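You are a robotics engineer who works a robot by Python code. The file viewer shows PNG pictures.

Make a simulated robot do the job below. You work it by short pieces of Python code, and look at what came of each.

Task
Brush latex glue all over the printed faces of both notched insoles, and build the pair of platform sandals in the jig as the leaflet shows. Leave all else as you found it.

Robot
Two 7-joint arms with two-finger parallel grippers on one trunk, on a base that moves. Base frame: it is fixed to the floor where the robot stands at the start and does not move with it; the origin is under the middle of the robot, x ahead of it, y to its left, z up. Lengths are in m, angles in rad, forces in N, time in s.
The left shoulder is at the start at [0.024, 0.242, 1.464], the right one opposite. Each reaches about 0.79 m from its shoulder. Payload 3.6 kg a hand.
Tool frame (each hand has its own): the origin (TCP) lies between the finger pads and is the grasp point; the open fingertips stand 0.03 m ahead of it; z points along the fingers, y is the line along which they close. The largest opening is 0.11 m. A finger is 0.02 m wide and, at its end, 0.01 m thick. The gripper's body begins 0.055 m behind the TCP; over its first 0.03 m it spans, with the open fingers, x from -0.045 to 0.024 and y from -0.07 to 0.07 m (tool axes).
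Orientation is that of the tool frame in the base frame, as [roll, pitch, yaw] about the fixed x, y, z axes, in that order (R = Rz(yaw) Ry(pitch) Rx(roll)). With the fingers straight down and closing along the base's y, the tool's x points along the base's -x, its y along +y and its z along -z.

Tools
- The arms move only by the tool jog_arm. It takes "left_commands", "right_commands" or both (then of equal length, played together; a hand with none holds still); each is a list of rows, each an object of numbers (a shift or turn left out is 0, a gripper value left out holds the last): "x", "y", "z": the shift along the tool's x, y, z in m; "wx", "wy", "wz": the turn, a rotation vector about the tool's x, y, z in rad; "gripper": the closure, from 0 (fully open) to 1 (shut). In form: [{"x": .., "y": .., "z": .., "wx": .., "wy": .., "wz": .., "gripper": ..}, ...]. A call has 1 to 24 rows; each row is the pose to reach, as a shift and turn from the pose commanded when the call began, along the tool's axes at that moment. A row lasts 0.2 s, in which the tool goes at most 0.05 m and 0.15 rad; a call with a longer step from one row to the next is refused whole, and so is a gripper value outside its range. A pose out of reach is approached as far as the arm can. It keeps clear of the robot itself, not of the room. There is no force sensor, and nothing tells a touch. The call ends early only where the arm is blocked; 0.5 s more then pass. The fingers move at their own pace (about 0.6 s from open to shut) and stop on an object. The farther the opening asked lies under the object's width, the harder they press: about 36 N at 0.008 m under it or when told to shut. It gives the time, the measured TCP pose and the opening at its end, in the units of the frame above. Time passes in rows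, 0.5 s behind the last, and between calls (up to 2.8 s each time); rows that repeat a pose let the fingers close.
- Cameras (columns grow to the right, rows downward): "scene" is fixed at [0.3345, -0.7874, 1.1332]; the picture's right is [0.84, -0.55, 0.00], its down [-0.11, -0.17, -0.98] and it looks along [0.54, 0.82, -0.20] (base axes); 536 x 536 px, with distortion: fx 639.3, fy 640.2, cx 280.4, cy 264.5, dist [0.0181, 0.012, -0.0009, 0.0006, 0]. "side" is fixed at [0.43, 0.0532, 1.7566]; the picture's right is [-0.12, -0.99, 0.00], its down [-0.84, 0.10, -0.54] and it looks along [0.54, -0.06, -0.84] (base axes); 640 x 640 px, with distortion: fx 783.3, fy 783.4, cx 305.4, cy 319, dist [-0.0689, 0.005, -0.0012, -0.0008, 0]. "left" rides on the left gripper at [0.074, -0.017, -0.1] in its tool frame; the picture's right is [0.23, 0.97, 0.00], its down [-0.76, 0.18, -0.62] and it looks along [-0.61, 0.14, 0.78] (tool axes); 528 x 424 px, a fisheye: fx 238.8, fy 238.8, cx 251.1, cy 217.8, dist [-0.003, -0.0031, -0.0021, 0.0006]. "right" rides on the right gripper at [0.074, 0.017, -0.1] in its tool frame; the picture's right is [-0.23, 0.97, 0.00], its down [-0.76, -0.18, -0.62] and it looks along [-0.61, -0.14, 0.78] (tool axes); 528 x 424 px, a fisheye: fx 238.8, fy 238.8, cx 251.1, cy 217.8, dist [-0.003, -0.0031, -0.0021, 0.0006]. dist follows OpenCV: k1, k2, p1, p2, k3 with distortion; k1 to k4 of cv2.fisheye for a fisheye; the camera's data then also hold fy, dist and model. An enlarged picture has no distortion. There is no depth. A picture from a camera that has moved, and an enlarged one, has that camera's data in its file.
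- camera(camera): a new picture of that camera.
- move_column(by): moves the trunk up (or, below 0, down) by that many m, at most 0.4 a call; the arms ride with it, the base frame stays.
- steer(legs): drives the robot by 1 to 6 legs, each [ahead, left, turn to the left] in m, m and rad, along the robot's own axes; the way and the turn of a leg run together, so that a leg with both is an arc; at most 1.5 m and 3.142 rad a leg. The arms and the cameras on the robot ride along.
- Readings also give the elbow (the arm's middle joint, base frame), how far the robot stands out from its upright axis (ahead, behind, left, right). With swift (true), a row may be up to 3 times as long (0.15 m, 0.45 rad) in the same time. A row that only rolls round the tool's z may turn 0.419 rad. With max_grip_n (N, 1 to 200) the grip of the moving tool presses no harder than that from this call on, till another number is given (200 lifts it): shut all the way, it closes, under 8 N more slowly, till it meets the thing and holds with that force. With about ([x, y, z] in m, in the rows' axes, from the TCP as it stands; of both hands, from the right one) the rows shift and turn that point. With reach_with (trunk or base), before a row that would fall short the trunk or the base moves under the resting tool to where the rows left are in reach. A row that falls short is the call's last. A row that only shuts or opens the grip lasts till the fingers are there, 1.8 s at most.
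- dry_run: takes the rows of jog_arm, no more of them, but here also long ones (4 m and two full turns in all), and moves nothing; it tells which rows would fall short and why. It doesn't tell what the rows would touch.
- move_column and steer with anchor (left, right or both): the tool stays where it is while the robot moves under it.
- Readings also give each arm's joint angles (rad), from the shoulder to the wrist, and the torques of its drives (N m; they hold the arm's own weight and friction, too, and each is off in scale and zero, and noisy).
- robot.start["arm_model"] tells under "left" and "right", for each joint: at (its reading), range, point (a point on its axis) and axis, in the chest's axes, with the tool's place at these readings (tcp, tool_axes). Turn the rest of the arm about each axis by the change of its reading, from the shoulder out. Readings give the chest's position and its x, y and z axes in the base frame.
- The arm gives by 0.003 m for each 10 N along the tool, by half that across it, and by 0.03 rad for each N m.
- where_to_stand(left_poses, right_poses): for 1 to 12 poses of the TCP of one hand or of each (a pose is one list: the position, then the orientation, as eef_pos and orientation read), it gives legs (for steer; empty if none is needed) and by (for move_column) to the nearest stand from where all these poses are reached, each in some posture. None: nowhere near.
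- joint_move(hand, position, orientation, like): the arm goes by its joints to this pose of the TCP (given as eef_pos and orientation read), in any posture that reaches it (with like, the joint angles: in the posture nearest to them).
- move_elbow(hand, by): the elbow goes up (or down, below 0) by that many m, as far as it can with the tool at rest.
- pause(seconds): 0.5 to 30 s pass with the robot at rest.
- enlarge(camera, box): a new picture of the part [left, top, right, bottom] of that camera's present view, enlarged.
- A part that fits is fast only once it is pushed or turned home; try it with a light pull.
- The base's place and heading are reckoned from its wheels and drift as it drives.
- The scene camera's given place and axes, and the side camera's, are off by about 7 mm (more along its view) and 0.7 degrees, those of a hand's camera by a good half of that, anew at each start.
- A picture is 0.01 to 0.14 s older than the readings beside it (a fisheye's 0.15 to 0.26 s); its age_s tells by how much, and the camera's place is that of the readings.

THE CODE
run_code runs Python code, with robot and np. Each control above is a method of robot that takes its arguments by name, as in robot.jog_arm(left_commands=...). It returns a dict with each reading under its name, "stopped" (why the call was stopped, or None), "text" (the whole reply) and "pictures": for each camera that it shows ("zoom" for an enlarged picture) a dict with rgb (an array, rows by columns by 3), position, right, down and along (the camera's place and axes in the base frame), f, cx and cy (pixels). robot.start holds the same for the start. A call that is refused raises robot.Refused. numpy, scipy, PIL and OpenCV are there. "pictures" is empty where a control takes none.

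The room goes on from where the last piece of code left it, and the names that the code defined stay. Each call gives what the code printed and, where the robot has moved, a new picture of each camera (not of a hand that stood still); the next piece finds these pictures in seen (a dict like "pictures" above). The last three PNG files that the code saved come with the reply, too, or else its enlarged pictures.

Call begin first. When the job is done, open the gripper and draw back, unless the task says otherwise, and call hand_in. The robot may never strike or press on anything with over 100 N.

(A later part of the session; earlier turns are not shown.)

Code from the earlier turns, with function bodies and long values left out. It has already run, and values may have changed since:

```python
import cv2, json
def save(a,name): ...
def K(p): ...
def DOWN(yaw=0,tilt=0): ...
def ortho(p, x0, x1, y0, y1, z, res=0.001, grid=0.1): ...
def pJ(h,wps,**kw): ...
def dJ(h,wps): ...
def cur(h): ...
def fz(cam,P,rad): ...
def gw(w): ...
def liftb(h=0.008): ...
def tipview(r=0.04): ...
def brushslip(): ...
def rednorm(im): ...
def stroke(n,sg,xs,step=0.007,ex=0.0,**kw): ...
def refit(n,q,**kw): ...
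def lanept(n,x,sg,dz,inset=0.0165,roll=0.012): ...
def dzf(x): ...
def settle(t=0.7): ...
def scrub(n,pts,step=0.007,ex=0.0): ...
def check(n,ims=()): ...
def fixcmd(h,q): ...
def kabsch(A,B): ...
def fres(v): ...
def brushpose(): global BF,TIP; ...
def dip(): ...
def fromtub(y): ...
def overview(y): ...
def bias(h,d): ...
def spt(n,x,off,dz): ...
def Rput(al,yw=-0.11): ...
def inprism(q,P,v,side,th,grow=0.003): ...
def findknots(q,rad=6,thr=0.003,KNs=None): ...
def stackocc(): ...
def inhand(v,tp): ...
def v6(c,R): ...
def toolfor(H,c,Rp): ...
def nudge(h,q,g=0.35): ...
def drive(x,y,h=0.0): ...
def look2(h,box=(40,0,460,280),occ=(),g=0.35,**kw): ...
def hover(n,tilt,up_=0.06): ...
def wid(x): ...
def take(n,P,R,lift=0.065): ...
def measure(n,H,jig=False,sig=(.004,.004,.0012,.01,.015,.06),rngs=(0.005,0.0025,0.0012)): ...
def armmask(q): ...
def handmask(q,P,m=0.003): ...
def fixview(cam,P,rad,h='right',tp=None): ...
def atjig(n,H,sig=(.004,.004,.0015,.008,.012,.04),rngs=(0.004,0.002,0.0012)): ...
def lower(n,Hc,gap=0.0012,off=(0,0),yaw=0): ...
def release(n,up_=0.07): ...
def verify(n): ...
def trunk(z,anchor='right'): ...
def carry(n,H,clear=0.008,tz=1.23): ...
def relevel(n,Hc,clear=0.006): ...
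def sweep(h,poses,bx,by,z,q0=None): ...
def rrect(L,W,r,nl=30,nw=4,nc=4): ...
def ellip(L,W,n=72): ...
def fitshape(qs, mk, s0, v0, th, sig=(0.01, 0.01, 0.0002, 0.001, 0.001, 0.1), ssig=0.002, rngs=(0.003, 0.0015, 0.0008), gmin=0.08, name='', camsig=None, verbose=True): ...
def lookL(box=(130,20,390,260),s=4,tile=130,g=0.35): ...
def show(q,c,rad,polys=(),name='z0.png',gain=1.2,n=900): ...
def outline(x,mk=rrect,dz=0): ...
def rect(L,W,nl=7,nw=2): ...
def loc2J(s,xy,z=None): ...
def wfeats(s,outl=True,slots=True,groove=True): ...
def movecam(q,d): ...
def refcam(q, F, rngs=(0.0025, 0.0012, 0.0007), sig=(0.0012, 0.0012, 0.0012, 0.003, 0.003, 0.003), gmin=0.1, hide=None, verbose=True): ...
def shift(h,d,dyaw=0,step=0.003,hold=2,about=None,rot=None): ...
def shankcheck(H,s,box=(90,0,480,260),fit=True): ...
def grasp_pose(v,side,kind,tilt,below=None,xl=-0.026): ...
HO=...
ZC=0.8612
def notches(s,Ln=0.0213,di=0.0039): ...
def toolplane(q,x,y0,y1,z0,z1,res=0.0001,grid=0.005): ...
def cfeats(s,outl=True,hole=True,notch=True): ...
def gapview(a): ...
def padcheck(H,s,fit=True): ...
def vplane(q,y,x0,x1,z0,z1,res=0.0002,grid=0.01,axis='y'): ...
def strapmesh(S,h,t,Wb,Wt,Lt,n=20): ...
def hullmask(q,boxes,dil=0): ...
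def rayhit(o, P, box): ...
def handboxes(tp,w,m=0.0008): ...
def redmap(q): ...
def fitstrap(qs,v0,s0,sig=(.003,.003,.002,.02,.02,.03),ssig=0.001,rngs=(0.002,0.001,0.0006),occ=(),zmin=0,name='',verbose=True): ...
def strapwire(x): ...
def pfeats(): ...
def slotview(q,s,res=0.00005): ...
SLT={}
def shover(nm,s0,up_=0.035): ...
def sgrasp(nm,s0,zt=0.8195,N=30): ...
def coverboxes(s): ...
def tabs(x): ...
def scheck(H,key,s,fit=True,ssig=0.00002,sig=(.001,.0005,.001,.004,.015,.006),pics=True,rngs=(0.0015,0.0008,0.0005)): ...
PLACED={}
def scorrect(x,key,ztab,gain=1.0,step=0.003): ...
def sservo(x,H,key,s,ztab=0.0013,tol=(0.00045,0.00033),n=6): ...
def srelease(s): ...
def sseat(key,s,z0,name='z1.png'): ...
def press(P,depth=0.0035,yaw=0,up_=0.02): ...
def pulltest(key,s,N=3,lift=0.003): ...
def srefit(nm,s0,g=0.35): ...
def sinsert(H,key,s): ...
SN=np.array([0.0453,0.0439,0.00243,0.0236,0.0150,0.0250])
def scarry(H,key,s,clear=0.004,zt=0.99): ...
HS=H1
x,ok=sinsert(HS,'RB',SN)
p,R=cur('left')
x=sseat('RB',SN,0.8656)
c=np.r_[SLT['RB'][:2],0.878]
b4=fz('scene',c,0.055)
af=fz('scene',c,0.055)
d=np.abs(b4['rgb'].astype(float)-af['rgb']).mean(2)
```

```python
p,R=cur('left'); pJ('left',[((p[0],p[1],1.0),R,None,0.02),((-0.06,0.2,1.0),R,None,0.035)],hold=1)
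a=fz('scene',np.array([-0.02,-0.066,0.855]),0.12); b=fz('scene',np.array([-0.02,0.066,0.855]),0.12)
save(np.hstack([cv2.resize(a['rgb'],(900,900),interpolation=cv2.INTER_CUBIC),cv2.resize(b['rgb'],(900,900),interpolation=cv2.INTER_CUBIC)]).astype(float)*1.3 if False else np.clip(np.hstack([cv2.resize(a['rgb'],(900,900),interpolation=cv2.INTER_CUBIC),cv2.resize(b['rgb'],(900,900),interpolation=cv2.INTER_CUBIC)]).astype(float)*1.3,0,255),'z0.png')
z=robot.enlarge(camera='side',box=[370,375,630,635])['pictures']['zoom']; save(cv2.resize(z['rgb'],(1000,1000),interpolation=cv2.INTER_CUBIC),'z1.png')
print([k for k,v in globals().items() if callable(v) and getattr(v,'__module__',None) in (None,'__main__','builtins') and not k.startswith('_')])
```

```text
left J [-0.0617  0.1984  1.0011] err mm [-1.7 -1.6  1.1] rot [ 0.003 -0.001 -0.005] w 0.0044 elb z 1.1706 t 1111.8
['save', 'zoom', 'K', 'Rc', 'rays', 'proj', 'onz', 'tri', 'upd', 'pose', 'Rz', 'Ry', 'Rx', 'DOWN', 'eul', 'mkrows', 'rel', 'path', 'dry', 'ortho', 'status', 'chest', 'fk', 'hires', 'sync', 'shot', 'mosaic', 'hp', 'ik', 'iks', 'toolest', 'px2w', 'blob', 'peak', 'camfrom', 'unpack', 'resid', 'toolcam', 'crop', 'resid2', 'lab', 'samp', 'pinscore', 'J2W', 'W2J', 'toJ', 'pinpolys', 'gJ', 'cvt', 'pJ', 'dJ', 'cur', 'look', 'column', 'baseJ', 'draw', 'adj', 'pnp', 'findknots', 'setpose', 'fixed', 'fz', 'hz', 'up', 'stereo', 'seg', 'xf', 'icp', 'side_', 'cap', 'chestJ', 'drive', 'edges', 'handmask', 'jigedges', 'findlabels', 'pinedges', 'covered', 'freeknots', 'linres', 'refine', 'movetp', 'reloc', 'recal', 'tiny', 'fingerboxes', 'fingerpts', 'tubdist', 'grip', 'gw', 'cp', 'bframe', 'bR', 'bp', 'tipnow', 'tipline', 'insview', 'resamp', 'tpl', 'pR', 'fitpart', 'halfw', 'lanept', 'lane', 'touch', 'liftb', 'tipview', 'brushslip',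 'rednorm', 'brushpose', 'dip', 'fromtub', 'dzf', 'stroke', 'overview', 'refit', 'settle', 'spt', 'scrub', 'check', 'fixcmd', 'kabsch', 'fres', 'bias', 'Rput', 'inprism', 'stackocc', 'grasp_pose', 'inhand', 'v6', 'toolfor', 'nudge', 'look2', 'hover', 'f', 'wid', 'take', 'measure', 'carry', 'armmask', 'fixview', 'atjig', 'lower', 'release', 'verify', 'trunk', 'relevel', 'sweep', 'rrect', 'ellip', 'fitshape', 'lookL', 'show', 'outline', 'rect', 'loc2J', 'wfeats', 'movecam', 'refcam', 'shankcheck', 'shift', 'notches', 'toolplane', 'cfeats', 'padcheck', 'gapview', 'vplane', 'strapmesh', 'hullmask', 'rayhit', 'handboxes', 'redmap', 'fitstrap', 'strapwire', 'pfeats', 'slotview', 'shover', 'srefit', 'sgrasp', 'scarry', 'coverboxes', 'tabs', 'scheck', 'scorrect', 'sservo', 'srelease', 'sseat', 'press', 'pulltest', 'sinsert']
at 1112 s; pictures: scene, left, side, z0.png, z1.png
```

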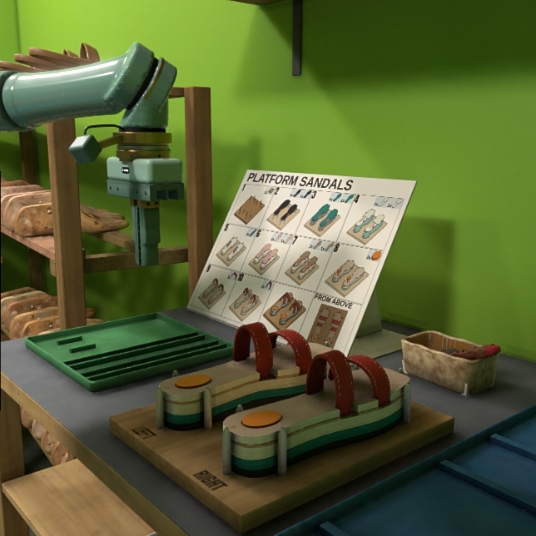

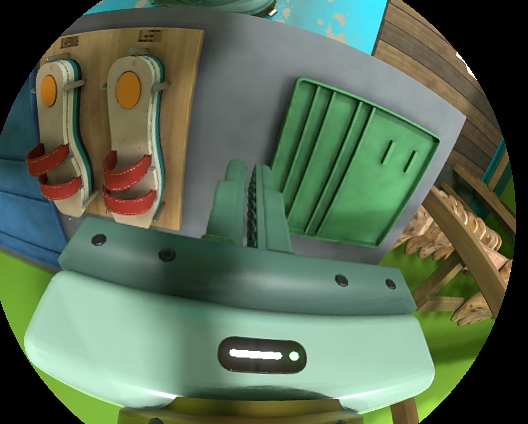

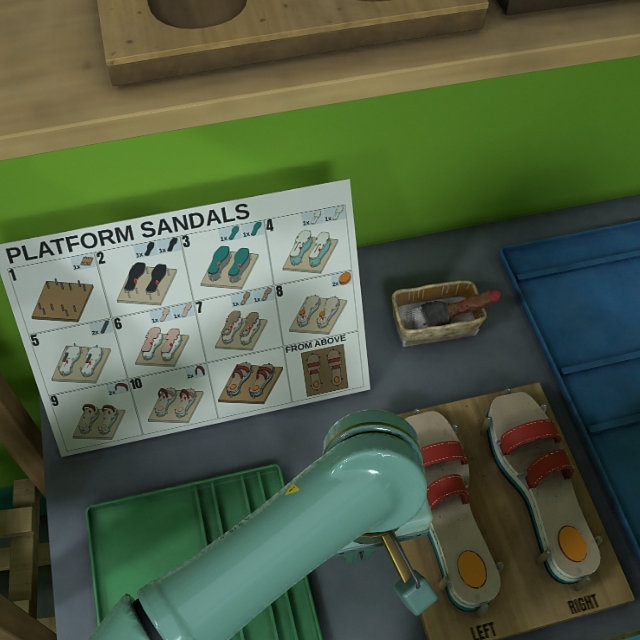

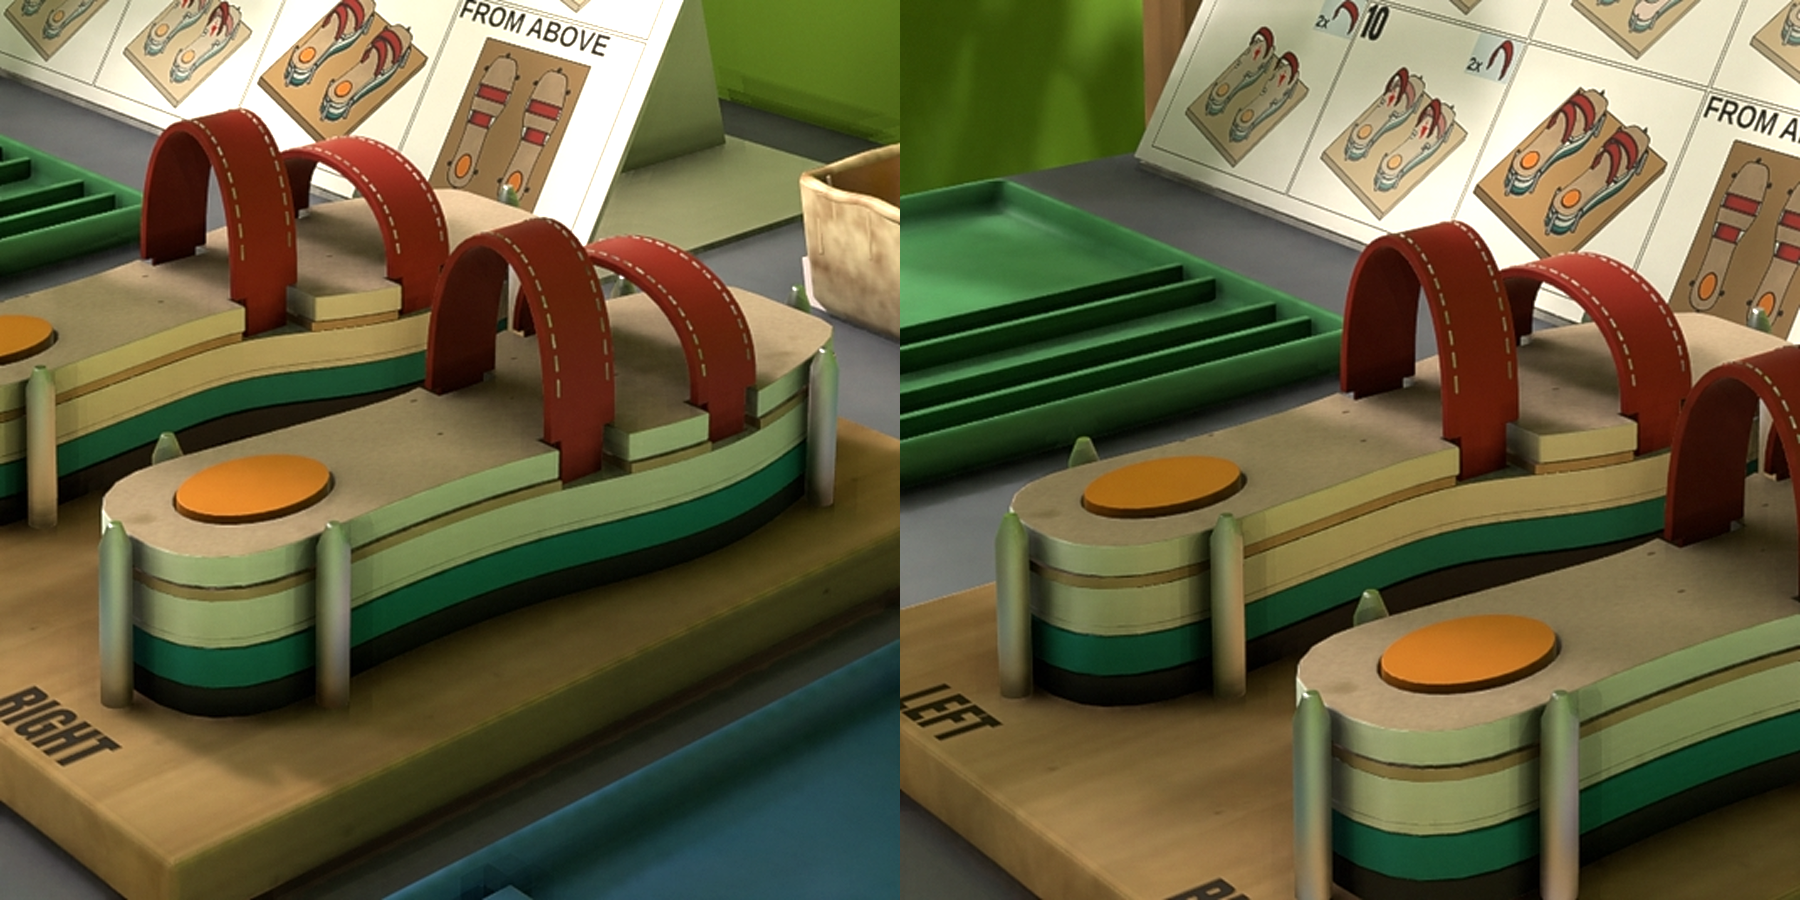

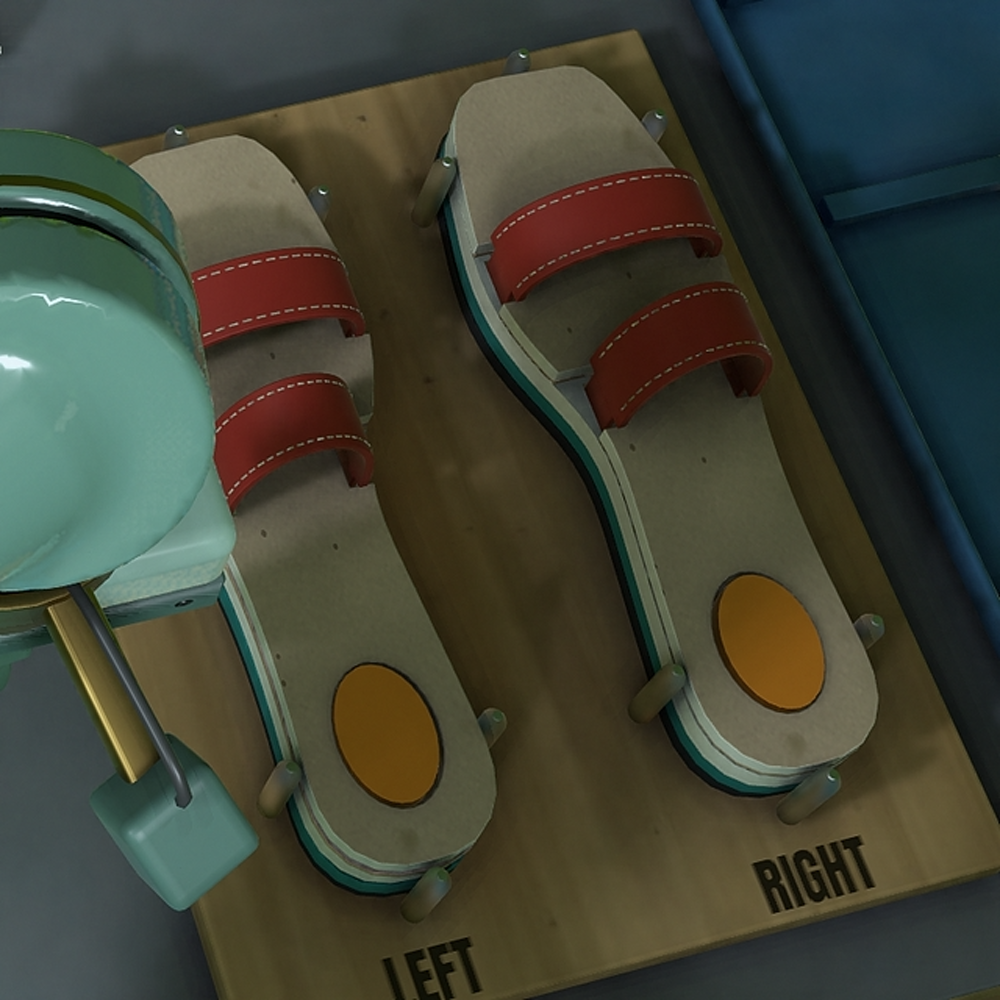

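```python
ims=[]
for box in ([5,225,195,415],[185,195,375,385],[40,345,240,470],):
    z=robot.enlarge(camera='side',box=box)['pictures']['zoom']; ims.append(z['rgb'])
for i,m in enumerate(ims): save(np.clip(cv2.resize(m,None,fx=1100/m.shape[1],fy=1100/m.shape[1],interpolation=cv2.INTER_CUBIC).astype(float)*1.3,0,255),f'z{i}.png')
```

```text
at 1112 s; pictures: z0.png, z1.png, z2.png
```

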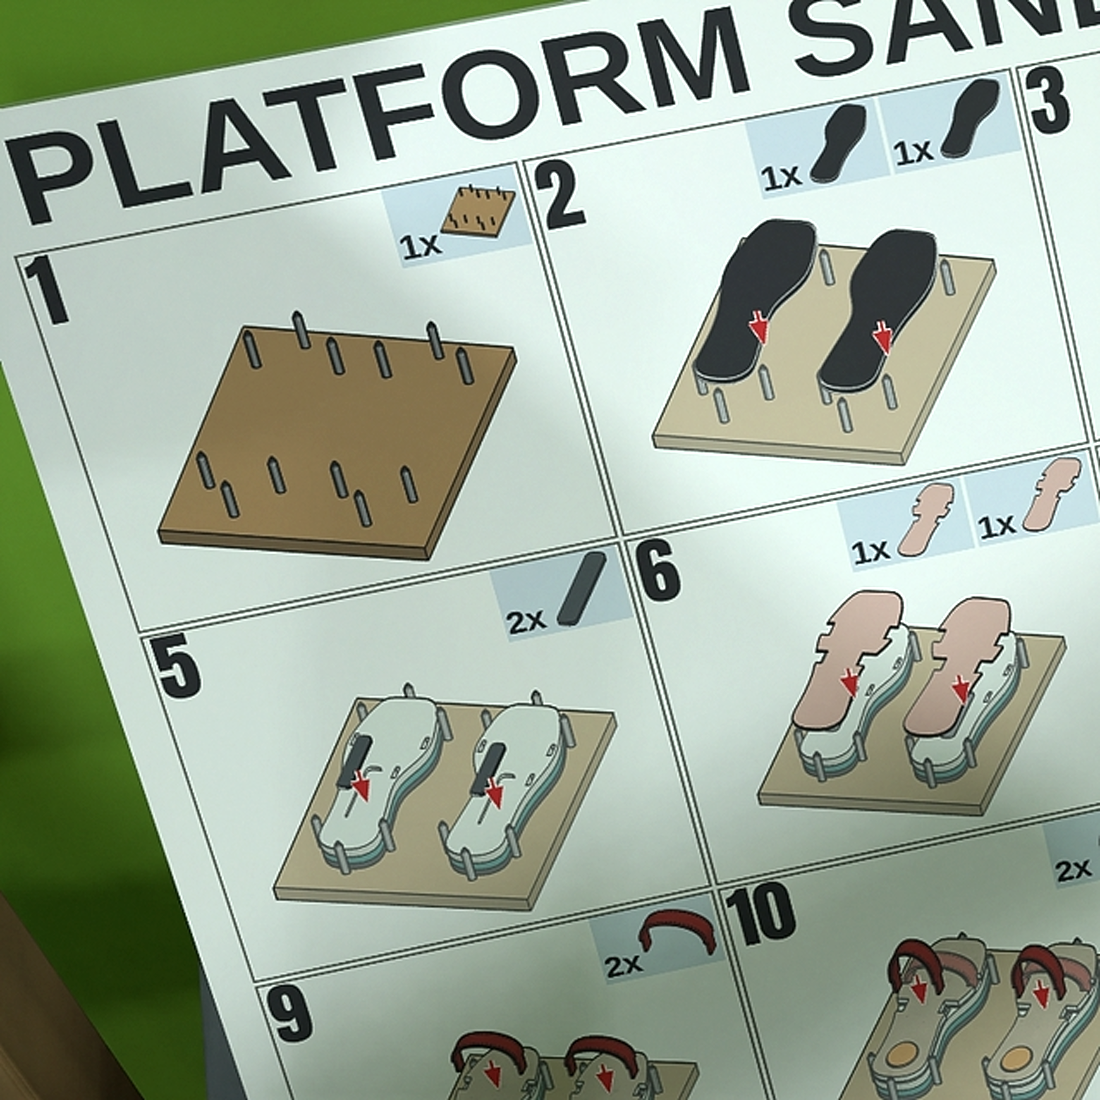

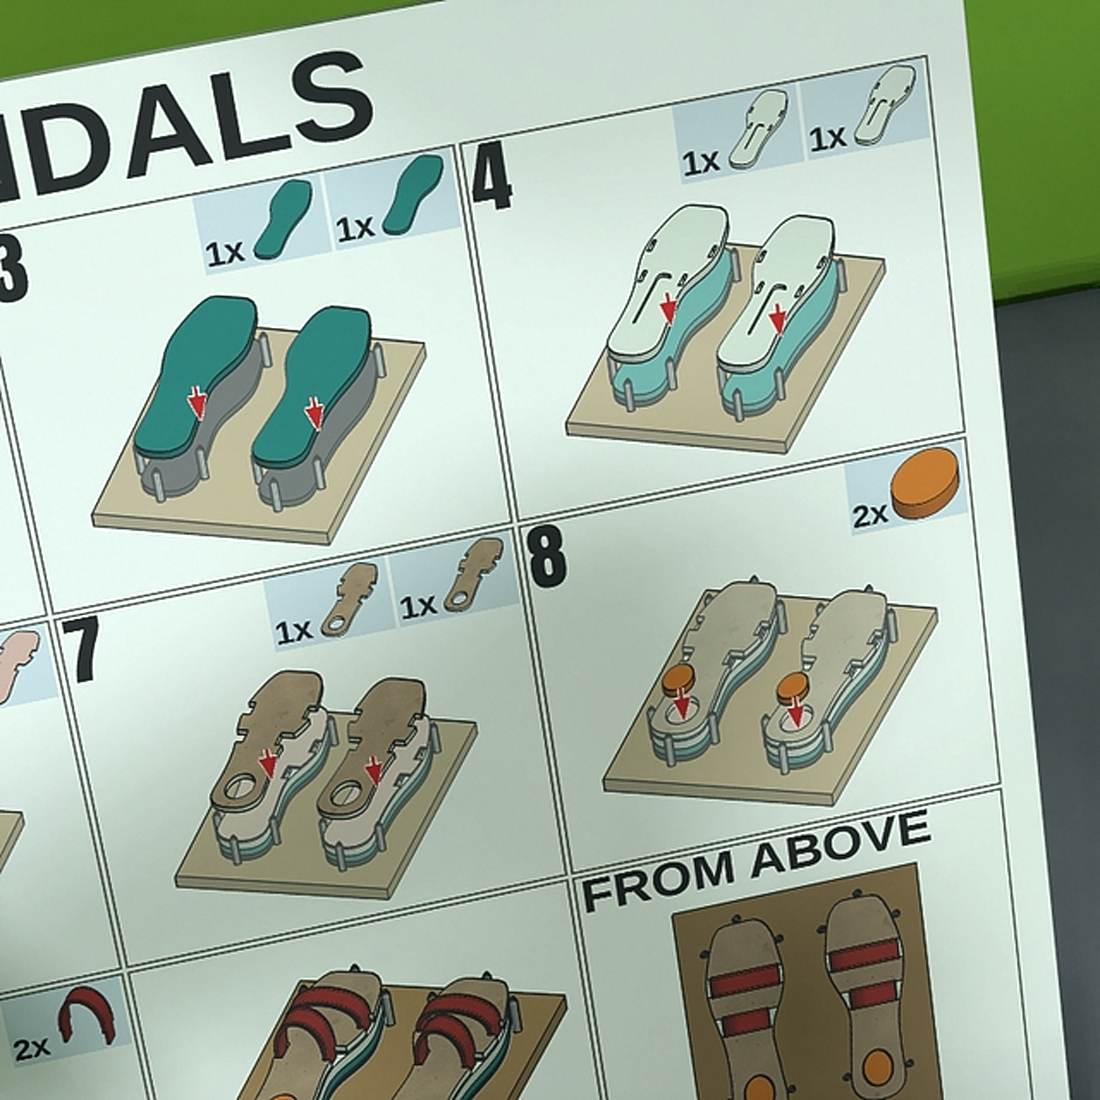

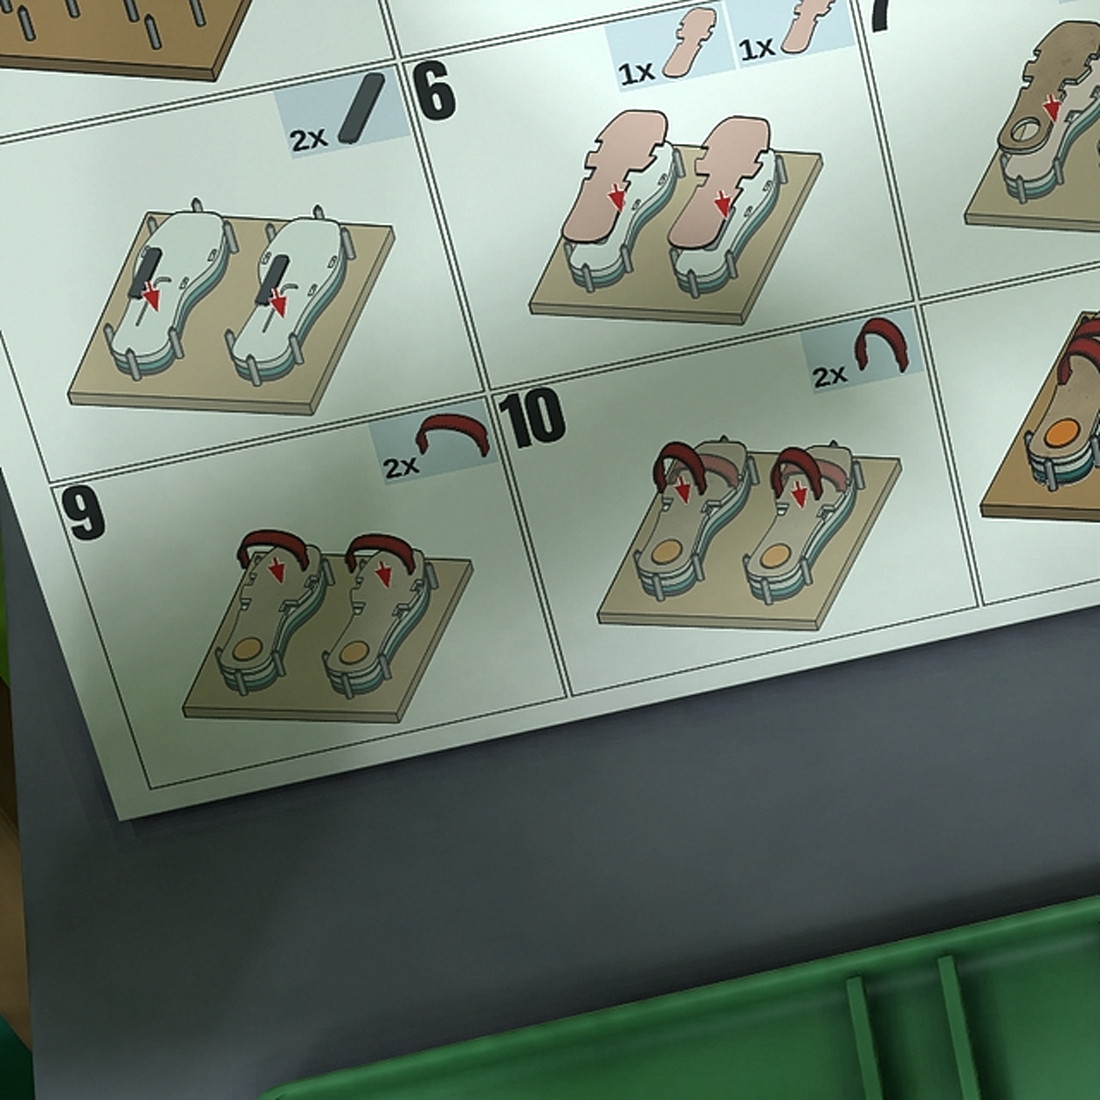

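```python
def presscmp(P,c,r,depth=0.0035,name='z0.png',yaw=0):
    R=DOWN(yaw,0); p,R0_=cur('left'); zt=0.975
    w=[((p[0],p[1],max(p[2],zt)),R0_,None,0.02),((P[0],P[1],zt),R,gw(0.004),0.035),((P[0],P[1],P[2]+0.0303+0.03),R,None,0.02)]
    t=dJ('left',w+[((P[0],P[1],P[2]+0.025),R)]); assert 'every' in t,t
    assert pJ('left',w,hold=1)['ok']
    b4=fz('scene',np.array(c),r); press(P,depth,yaw,up_=0.03); af=fz('scene',np.array(c),r)
    d=np.abs(b4['rgb'].astype(float)-af['rgb']).mean(2); save(np.hstack([np.clip(b4['rgb']*1.3,0,255),np.clip(af['rgb']*1.3,0,255),np.dstack([np.clip(d*4,0,255)]*3)]),name)
presscmp([*HO['L'][:2],0.8632],[*HO['L'][:2],0.85],0.05,depth=0.005)
```

```text
left J [-0.0816  0.0615  0.9235] err mm [-0.7  0.2  0. ] rot [ 0.003  0.002 -0.003] w 0.0044 elb z 1.1082 t 1114.2
left J [-0.0808  0.0599  0.8972] err mm [ 0.1 -1.5 -0.3] rot [ 0.005 -0.    -0.005] w 0.0044 elb z 1.0921 t 1115.9
left J [-0.0807  0.0611  0.8932] err mm [ 0.1 -0.3  4.7] rot [ 0.003 -0.001 -0.003] w 0.0043 elb z 1.0884 t 1117.8
 force N [  2.8  -4.1 -14.9]
left J [-0.0813  0.0611  0.9235] err mm [-0.5 -0.2  0. ] rot [ 0.005 -0.001 -0.003] w 0.0044 elb z 1.1085 t 1119.4
at 1119 s; pictures: scene, left, side, z0.png
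```

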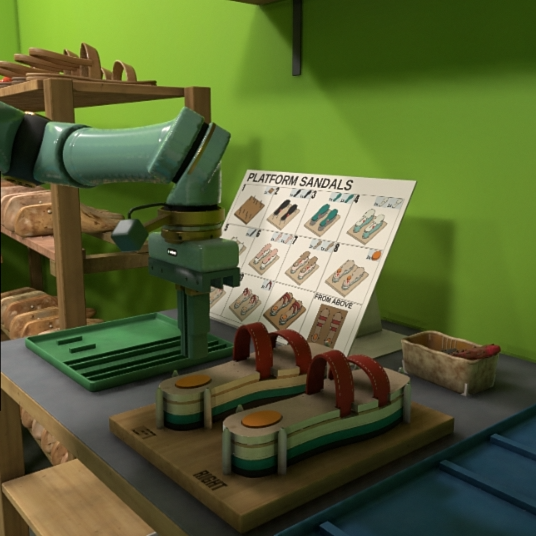

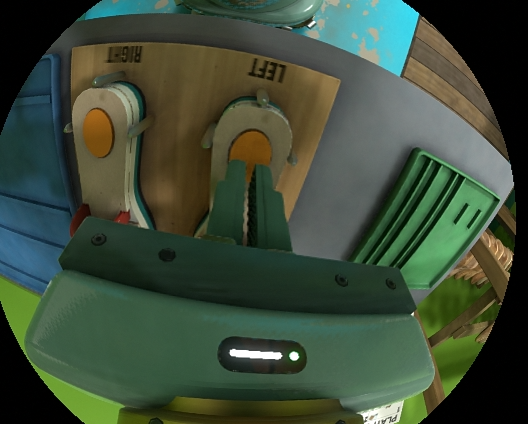

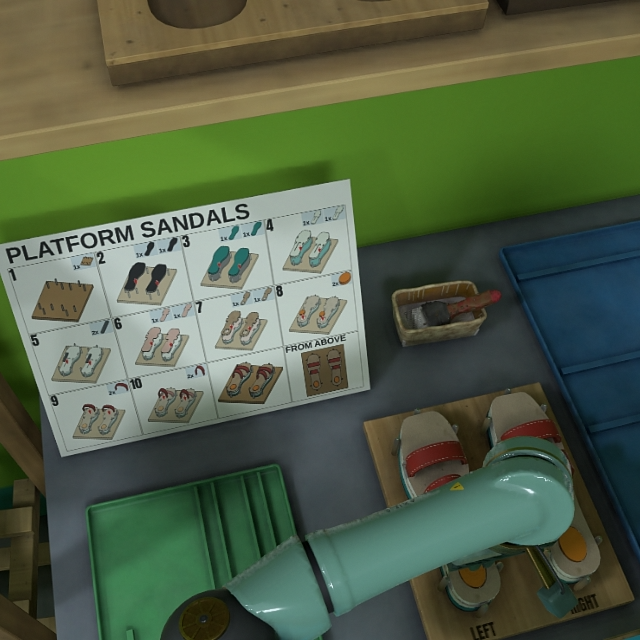

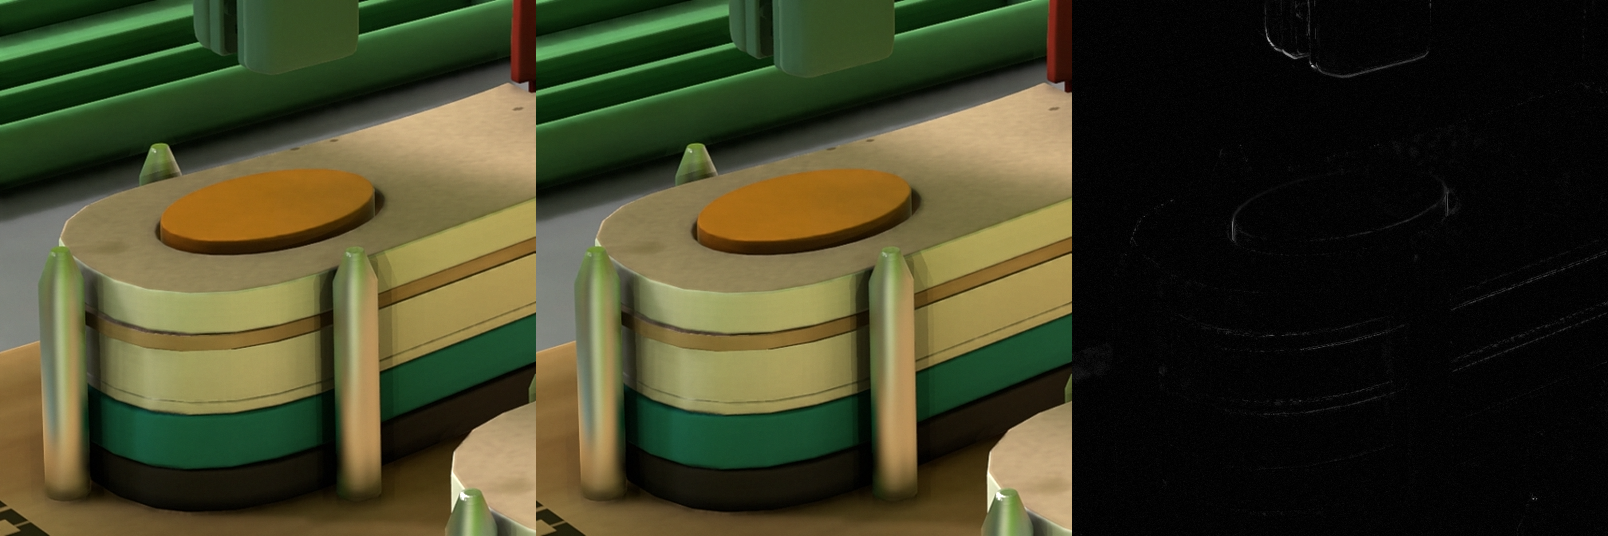

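```python
presscmp([-0.038,0.064,ZC],[-0.02,0.064,0.86],0.07,depth=0.0045,name='z0.png')
presscmp([*HO['R'][:2],0.8632],[*HO['R'][:2],0.85],0.05,depth=0.0045,name='z1.png')
presscmp([-0.039,-0.064,ZC],[-0.02,-0.064,0.86],0.07,depth=0.0045,name='z2.png')
```

```text
left J [-0.0382  0.0638  0.9208] err mm [-0.2 -0.2 -0.7] rot [ 0.005 -0.    -0.005] w 0.0044 elb z 1.1084 t 1121.6
left J [-0.0377  0.0644  0.8956] err mm [0.3 0.4 0.1] rot [ 0.005 -0.    -0.003] w 0.0044 elb z 1.0937 t 1123.4
left J [-0.0382  0.064   0.892 ] err mm [-0.2  0.   5. ] rot [ 0.003 -0.    -0.005] w 0.0043 elb z 1.0929 t 1125.3
 force N [ 0.6 -0.9 -9.3]
left J [-0.0382  0.064   0.9212] err mm [-0.2  0.  -0.3] rot [ 0.003 -0.    -0.005] w 0.0044 elb z 1.1065 t 1126.9
left J [-0.0815 -0.06    0.9227] err mm [ 0.7  1.2 -0.8] rot [ 0.005 -0.    -0.003] w 0.0044 elb z 1.1105 t 1129.5
left J [-0.0823 -0.0615  0.8957] err mm [-0.1 -0.3 -1.8] rot [ 0.005 -0.    -0.003] w 0.0044 elb z 1.0947 t 1131.2
left J [-0.0832 -0.0615  0.8943] err mm [-1.  -0.3  5.3] rot [ 0.003 -0.    -0.003] w 0.0042 elb z 1.093 t 1133.1
 force N [  1.6  -2.7 -11.3]
left J [-0.0839 -0.0616  0.9238] err mm [-1.7 -0.4  0.3] rot [ 0.003 -0.    -0.003] w 0.0041 elb z 1.1104 t 1134.7
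left J [-0.0389 -0.0646  0.9215] err mm [ 0.1 -0.6  0. ] rot [ 0.005 -0.    -0.005] w 0.0041 elb z 1.111 t 1136.7
left J [-0.0404 -0.0642  0.8953] err mm [-1.4 -0.2 -0.2] rot [ 0.005 -0.    -0.005] w 0.0041 elb z 1.0949 t 1138.4
left J [-0.0394 -0.063   0.8918] err mm [-0.4  1.   4.8] rot [ 0.003 -0.    -0.005] w 0.0043 elb z 1.096 t 1140.3
 force N [  2.6  -4.1 -12.1]
left J [-0.0386 -0.0637  0.9212] err mm [ 0.4  0.3 -0.3] rot [ 0.003 -0.001 -0.003] w 0.0042 elb z 1.1091 t 1141.9
at 1142 s; pictures: scene, left, side, z0.png, z1.png, z2.png
```

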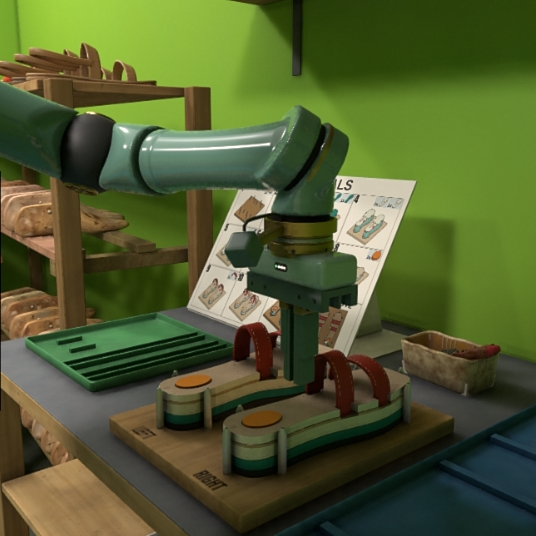

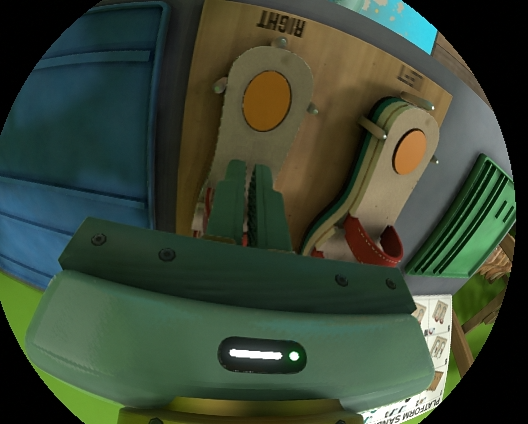

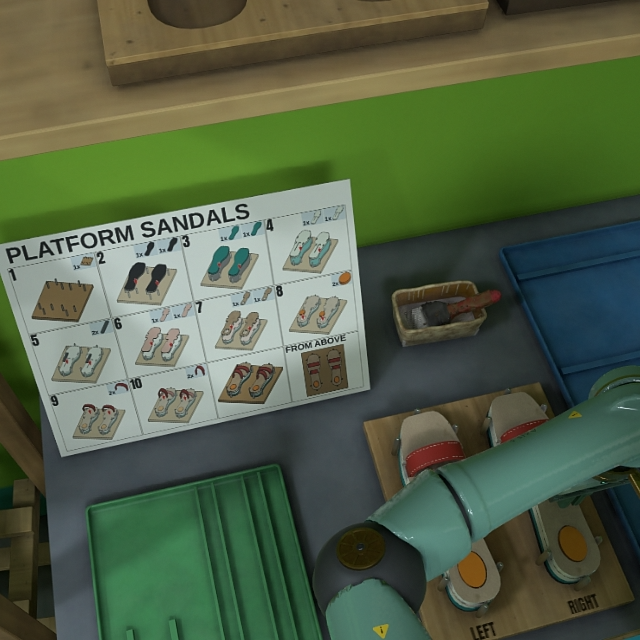

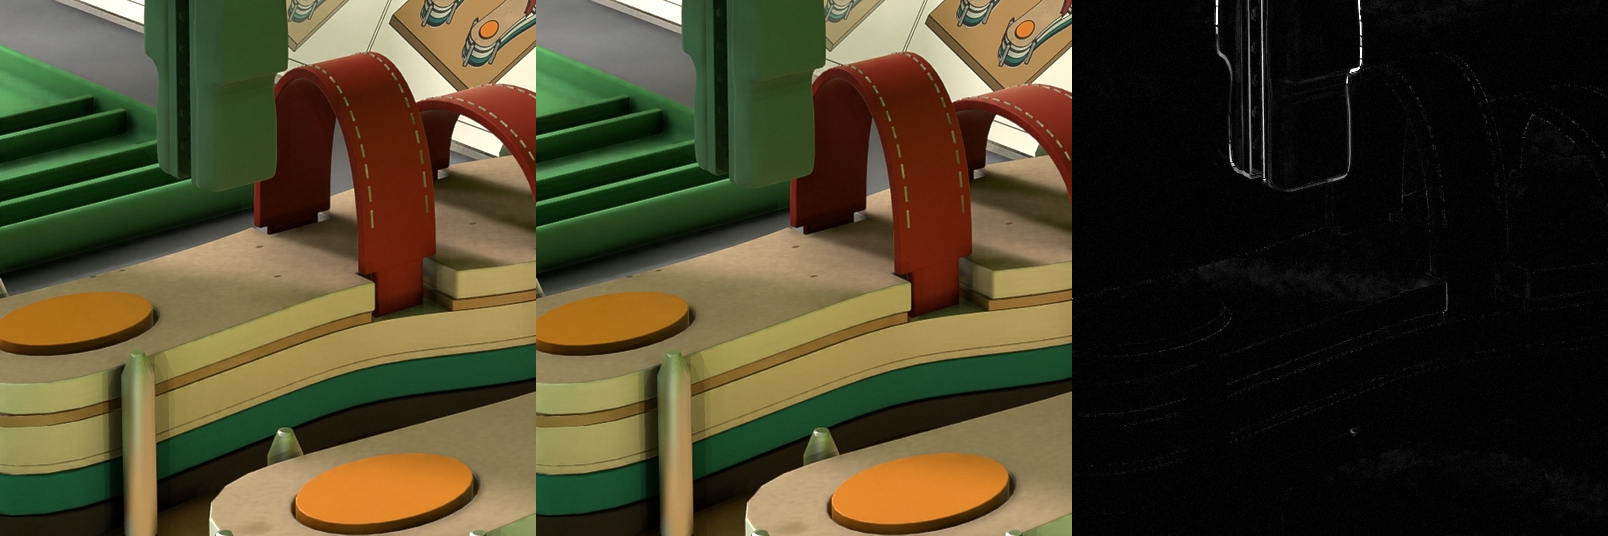

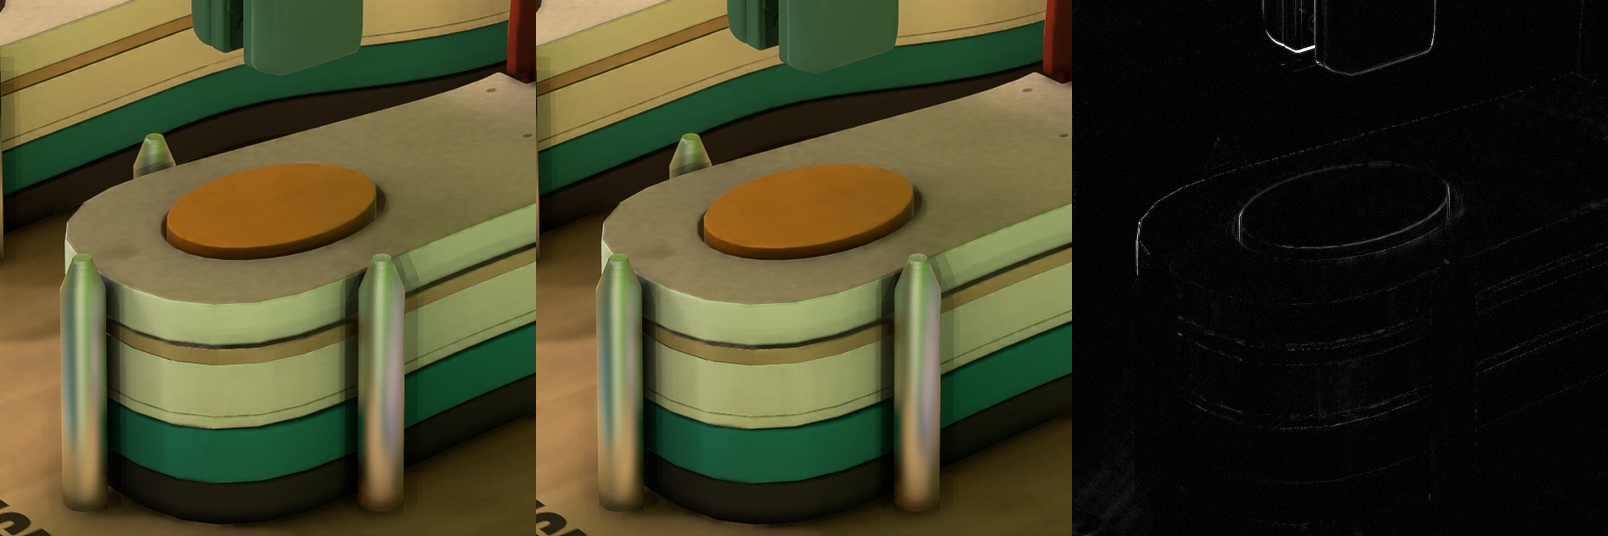

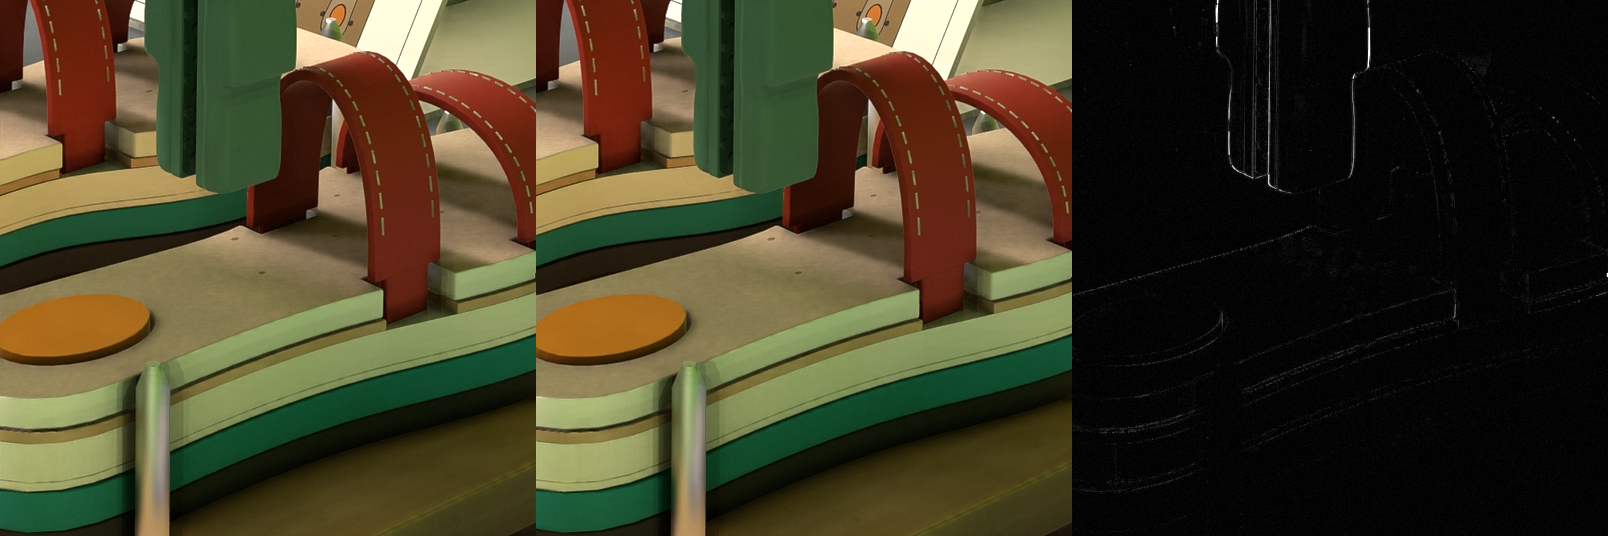

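```python
g0=cv2.cvtColor(b4['rgb'].astype(np.uint8),cv2.COLOR_RGB2GRAY); g1=cv2.cvtColor(af['rgb'].astype(np.uint8),cv2.COLOR_RGB2GRAY)
pts=np.array([[320,325],[318,292],[385,305],[385,275],[300,180],[240,122],[320,103],[230,305],[385,368],[318,392],[166,381],[131,338]],np.float32)
p1,st,_=cv2.calcOpticalFlowPyrLK(g0,g1,pts[:,None],None,winSize=(25,25),maxLevel=1)
mm=0.11/536*1000
for a_,b_ in zip(pts,p1[:,0]): print(a_,'right/up mm',np.round([(b_[0]-a_[0])*mm,-(b_[1]-a_[1])*mm],2))
p,R=cur('left'); pJ('left',[((p[0],p[1],0.98),R,None,0.02)])
```

```text
[320. 325.] right/up mm [0.08 0.29]
[318. 292.] right/up mm [0.09 0.29]
[385. 305.] right/up mm [0.09 0.13]
[385. 275.] right/up mm [0.09 0.29]
[300. 180.] right/up mm [0.08 0.29]
[240. 122.] right/up mm [0.04 0.3 ]
[320. 103.] right/up mm [0.08 0.3 ]
[230. 305.] right/up mm [0.02 0.13]
[385. 368.] right/up mm [0.05 0.16]
[318. 392.] right/up mm [-0.03  0.03]
[166. 381.] right/up mm [0.05 0.  ]
[131. 338.] right/up mm [ 0.04 -0.  ]
left J [-0.0406 -0.0636  0.9786] err mm [-1.6  0.4 -1.4] rot [ 0.003 -0.001 -0.003] w 0.0042 elb z 1.1478 t 1142.9
at 1143 s; pictures: scene, left, side
```

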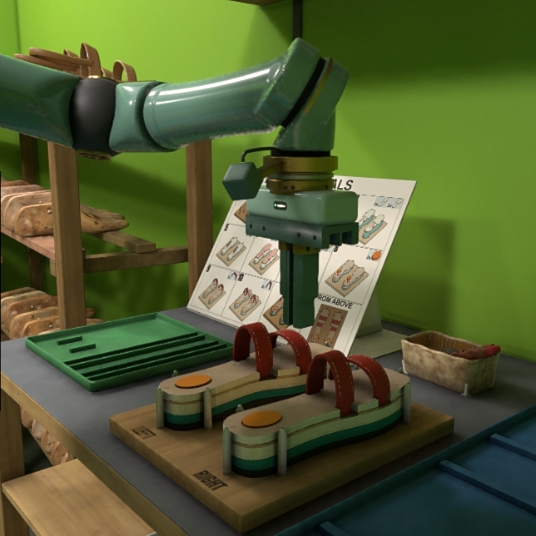

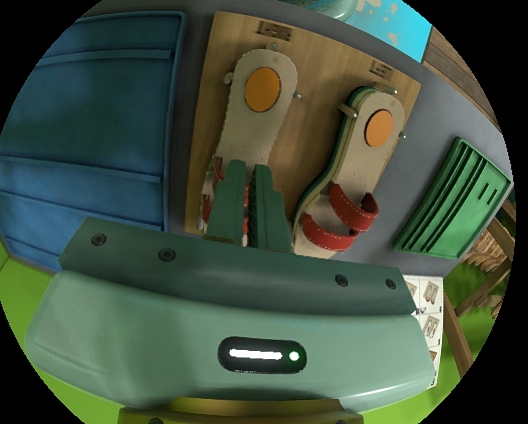

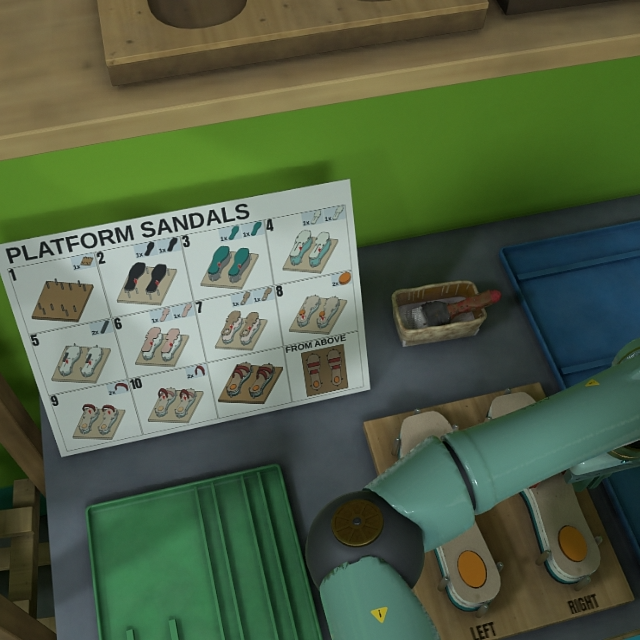

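```python
presscmp([*HO['L'][:2],0.8632],[*HO['L'][:2],0.85],0.05,depth=0.009,name='z0.png')
```

```text
left J [-0.0802  0.0609  0.9238] err mm [ 0.6 -0.4  0.3] rot [ 0.005 -0.    -0.003] w 0.0042 elb z 1.1068 t 1144.9
left J [-0.0801  0.0624  0.8979] err mm [0.8 1.1 0.4] rot [ 0.005 -0.    -0.005] w 0.0042 elb z 1.0891 t 1146.6
left J [-0.0799  0.0616  0.8936] err mm [0.9 0.3 9.1] rot [-0.001 -0.003 -0.003] w 0.0041 elb z 1.0877 t 1149.1
 force N [  1.5  -3.1 -21.3]
left J [-0.0829  0.0612  0.9225] err mm [-2.1 -0.1 -1. ] rot [-0.001 -0.001 -0.003] w 0.0042 elb z 1.1089 t 1151.1
at 1151 s; pictures: scene, left, side, z0.png
```

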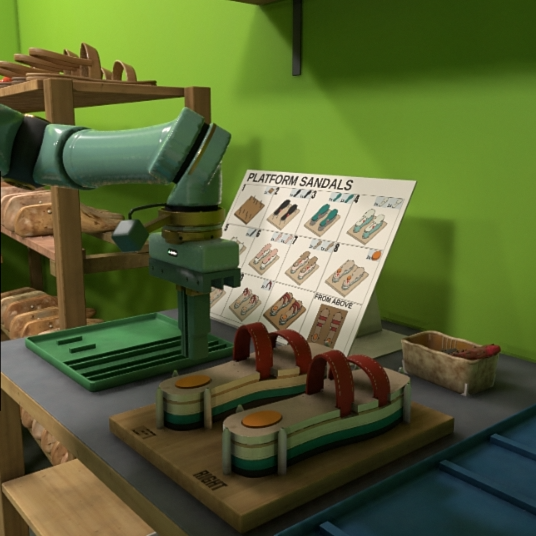

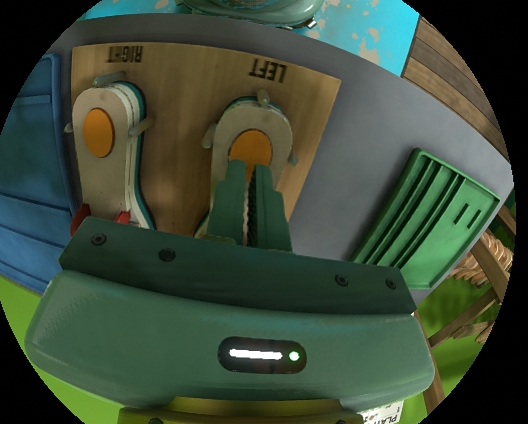

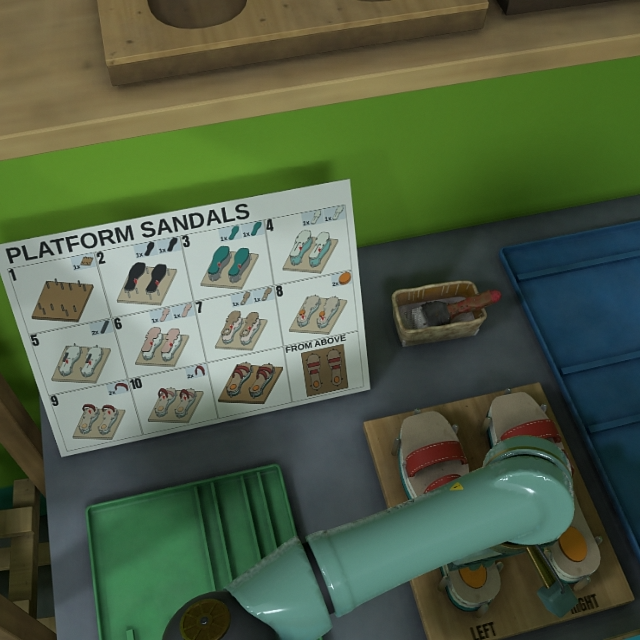

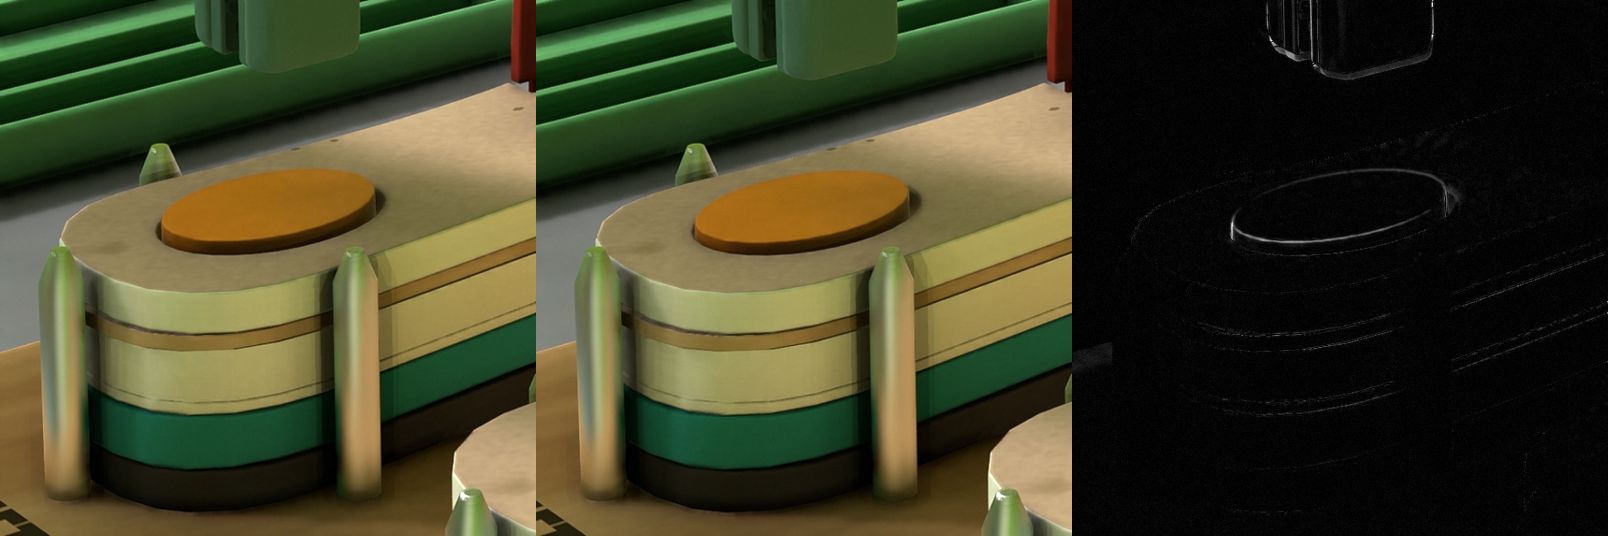

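```python
p,R=cur('left'); w=[((p[0],p[1],1.0),R,None,0.02),((0.03,0.0,1.05),R,0.0,0.03)]
print(dJ('left',w)); pJ('left',w,hold=2)
q=lookL((110,20,410,260),s=4,tile=120,g=0)
save(np.clip(ortho(q,-0.16,0.16,-0.14,0.14,ZC,0.0003,0)*1.3,0,255),'z0.png')
w=[((-0.02,0.2,1.05),R,None,0.035),((-0.12,0.36,1.08),R,None,0.035)]
print(dJ('left',w)); r=pJ('left',w,hold=2,max_grip_n=200)
s0=robot.start['pictures']
a=robot.camera(camera='side')['pictures']['side']['rgb']; b=robot.camera(camera='scene')['pictures']['scene']['rgb']
save(np.hstack([s0['side']['rgb'],a]),'z1.png'); save(np.hstack([s0['scene']['rgb'],b]),'z2.png')
print(r['left_gripper_width'],r['right_gripper_width'],cur('right')[0])
```

```text
every row is in reach
left J [ 0.0287 -0.0007  1.0494] err mm [-1.3 -0.7 -0.6] rot [ 0.002 -0.001 -0.003] w 0.1102 elb z 1.1944 t 1153.4
every row is in reach
left J [-0.1214  0.3601  1.081 ] err mm [-1.4  0.1  1. ] rot [-0.001 -0.002 -0.003] w 0.1102 elb z 1.227 t 1157.1
0.1102 0.0904 [-0.0811 -0.4886  1.0006]
at 1157 s; pictures: scene, left, side, z0.png, z1.png, z2.png
```

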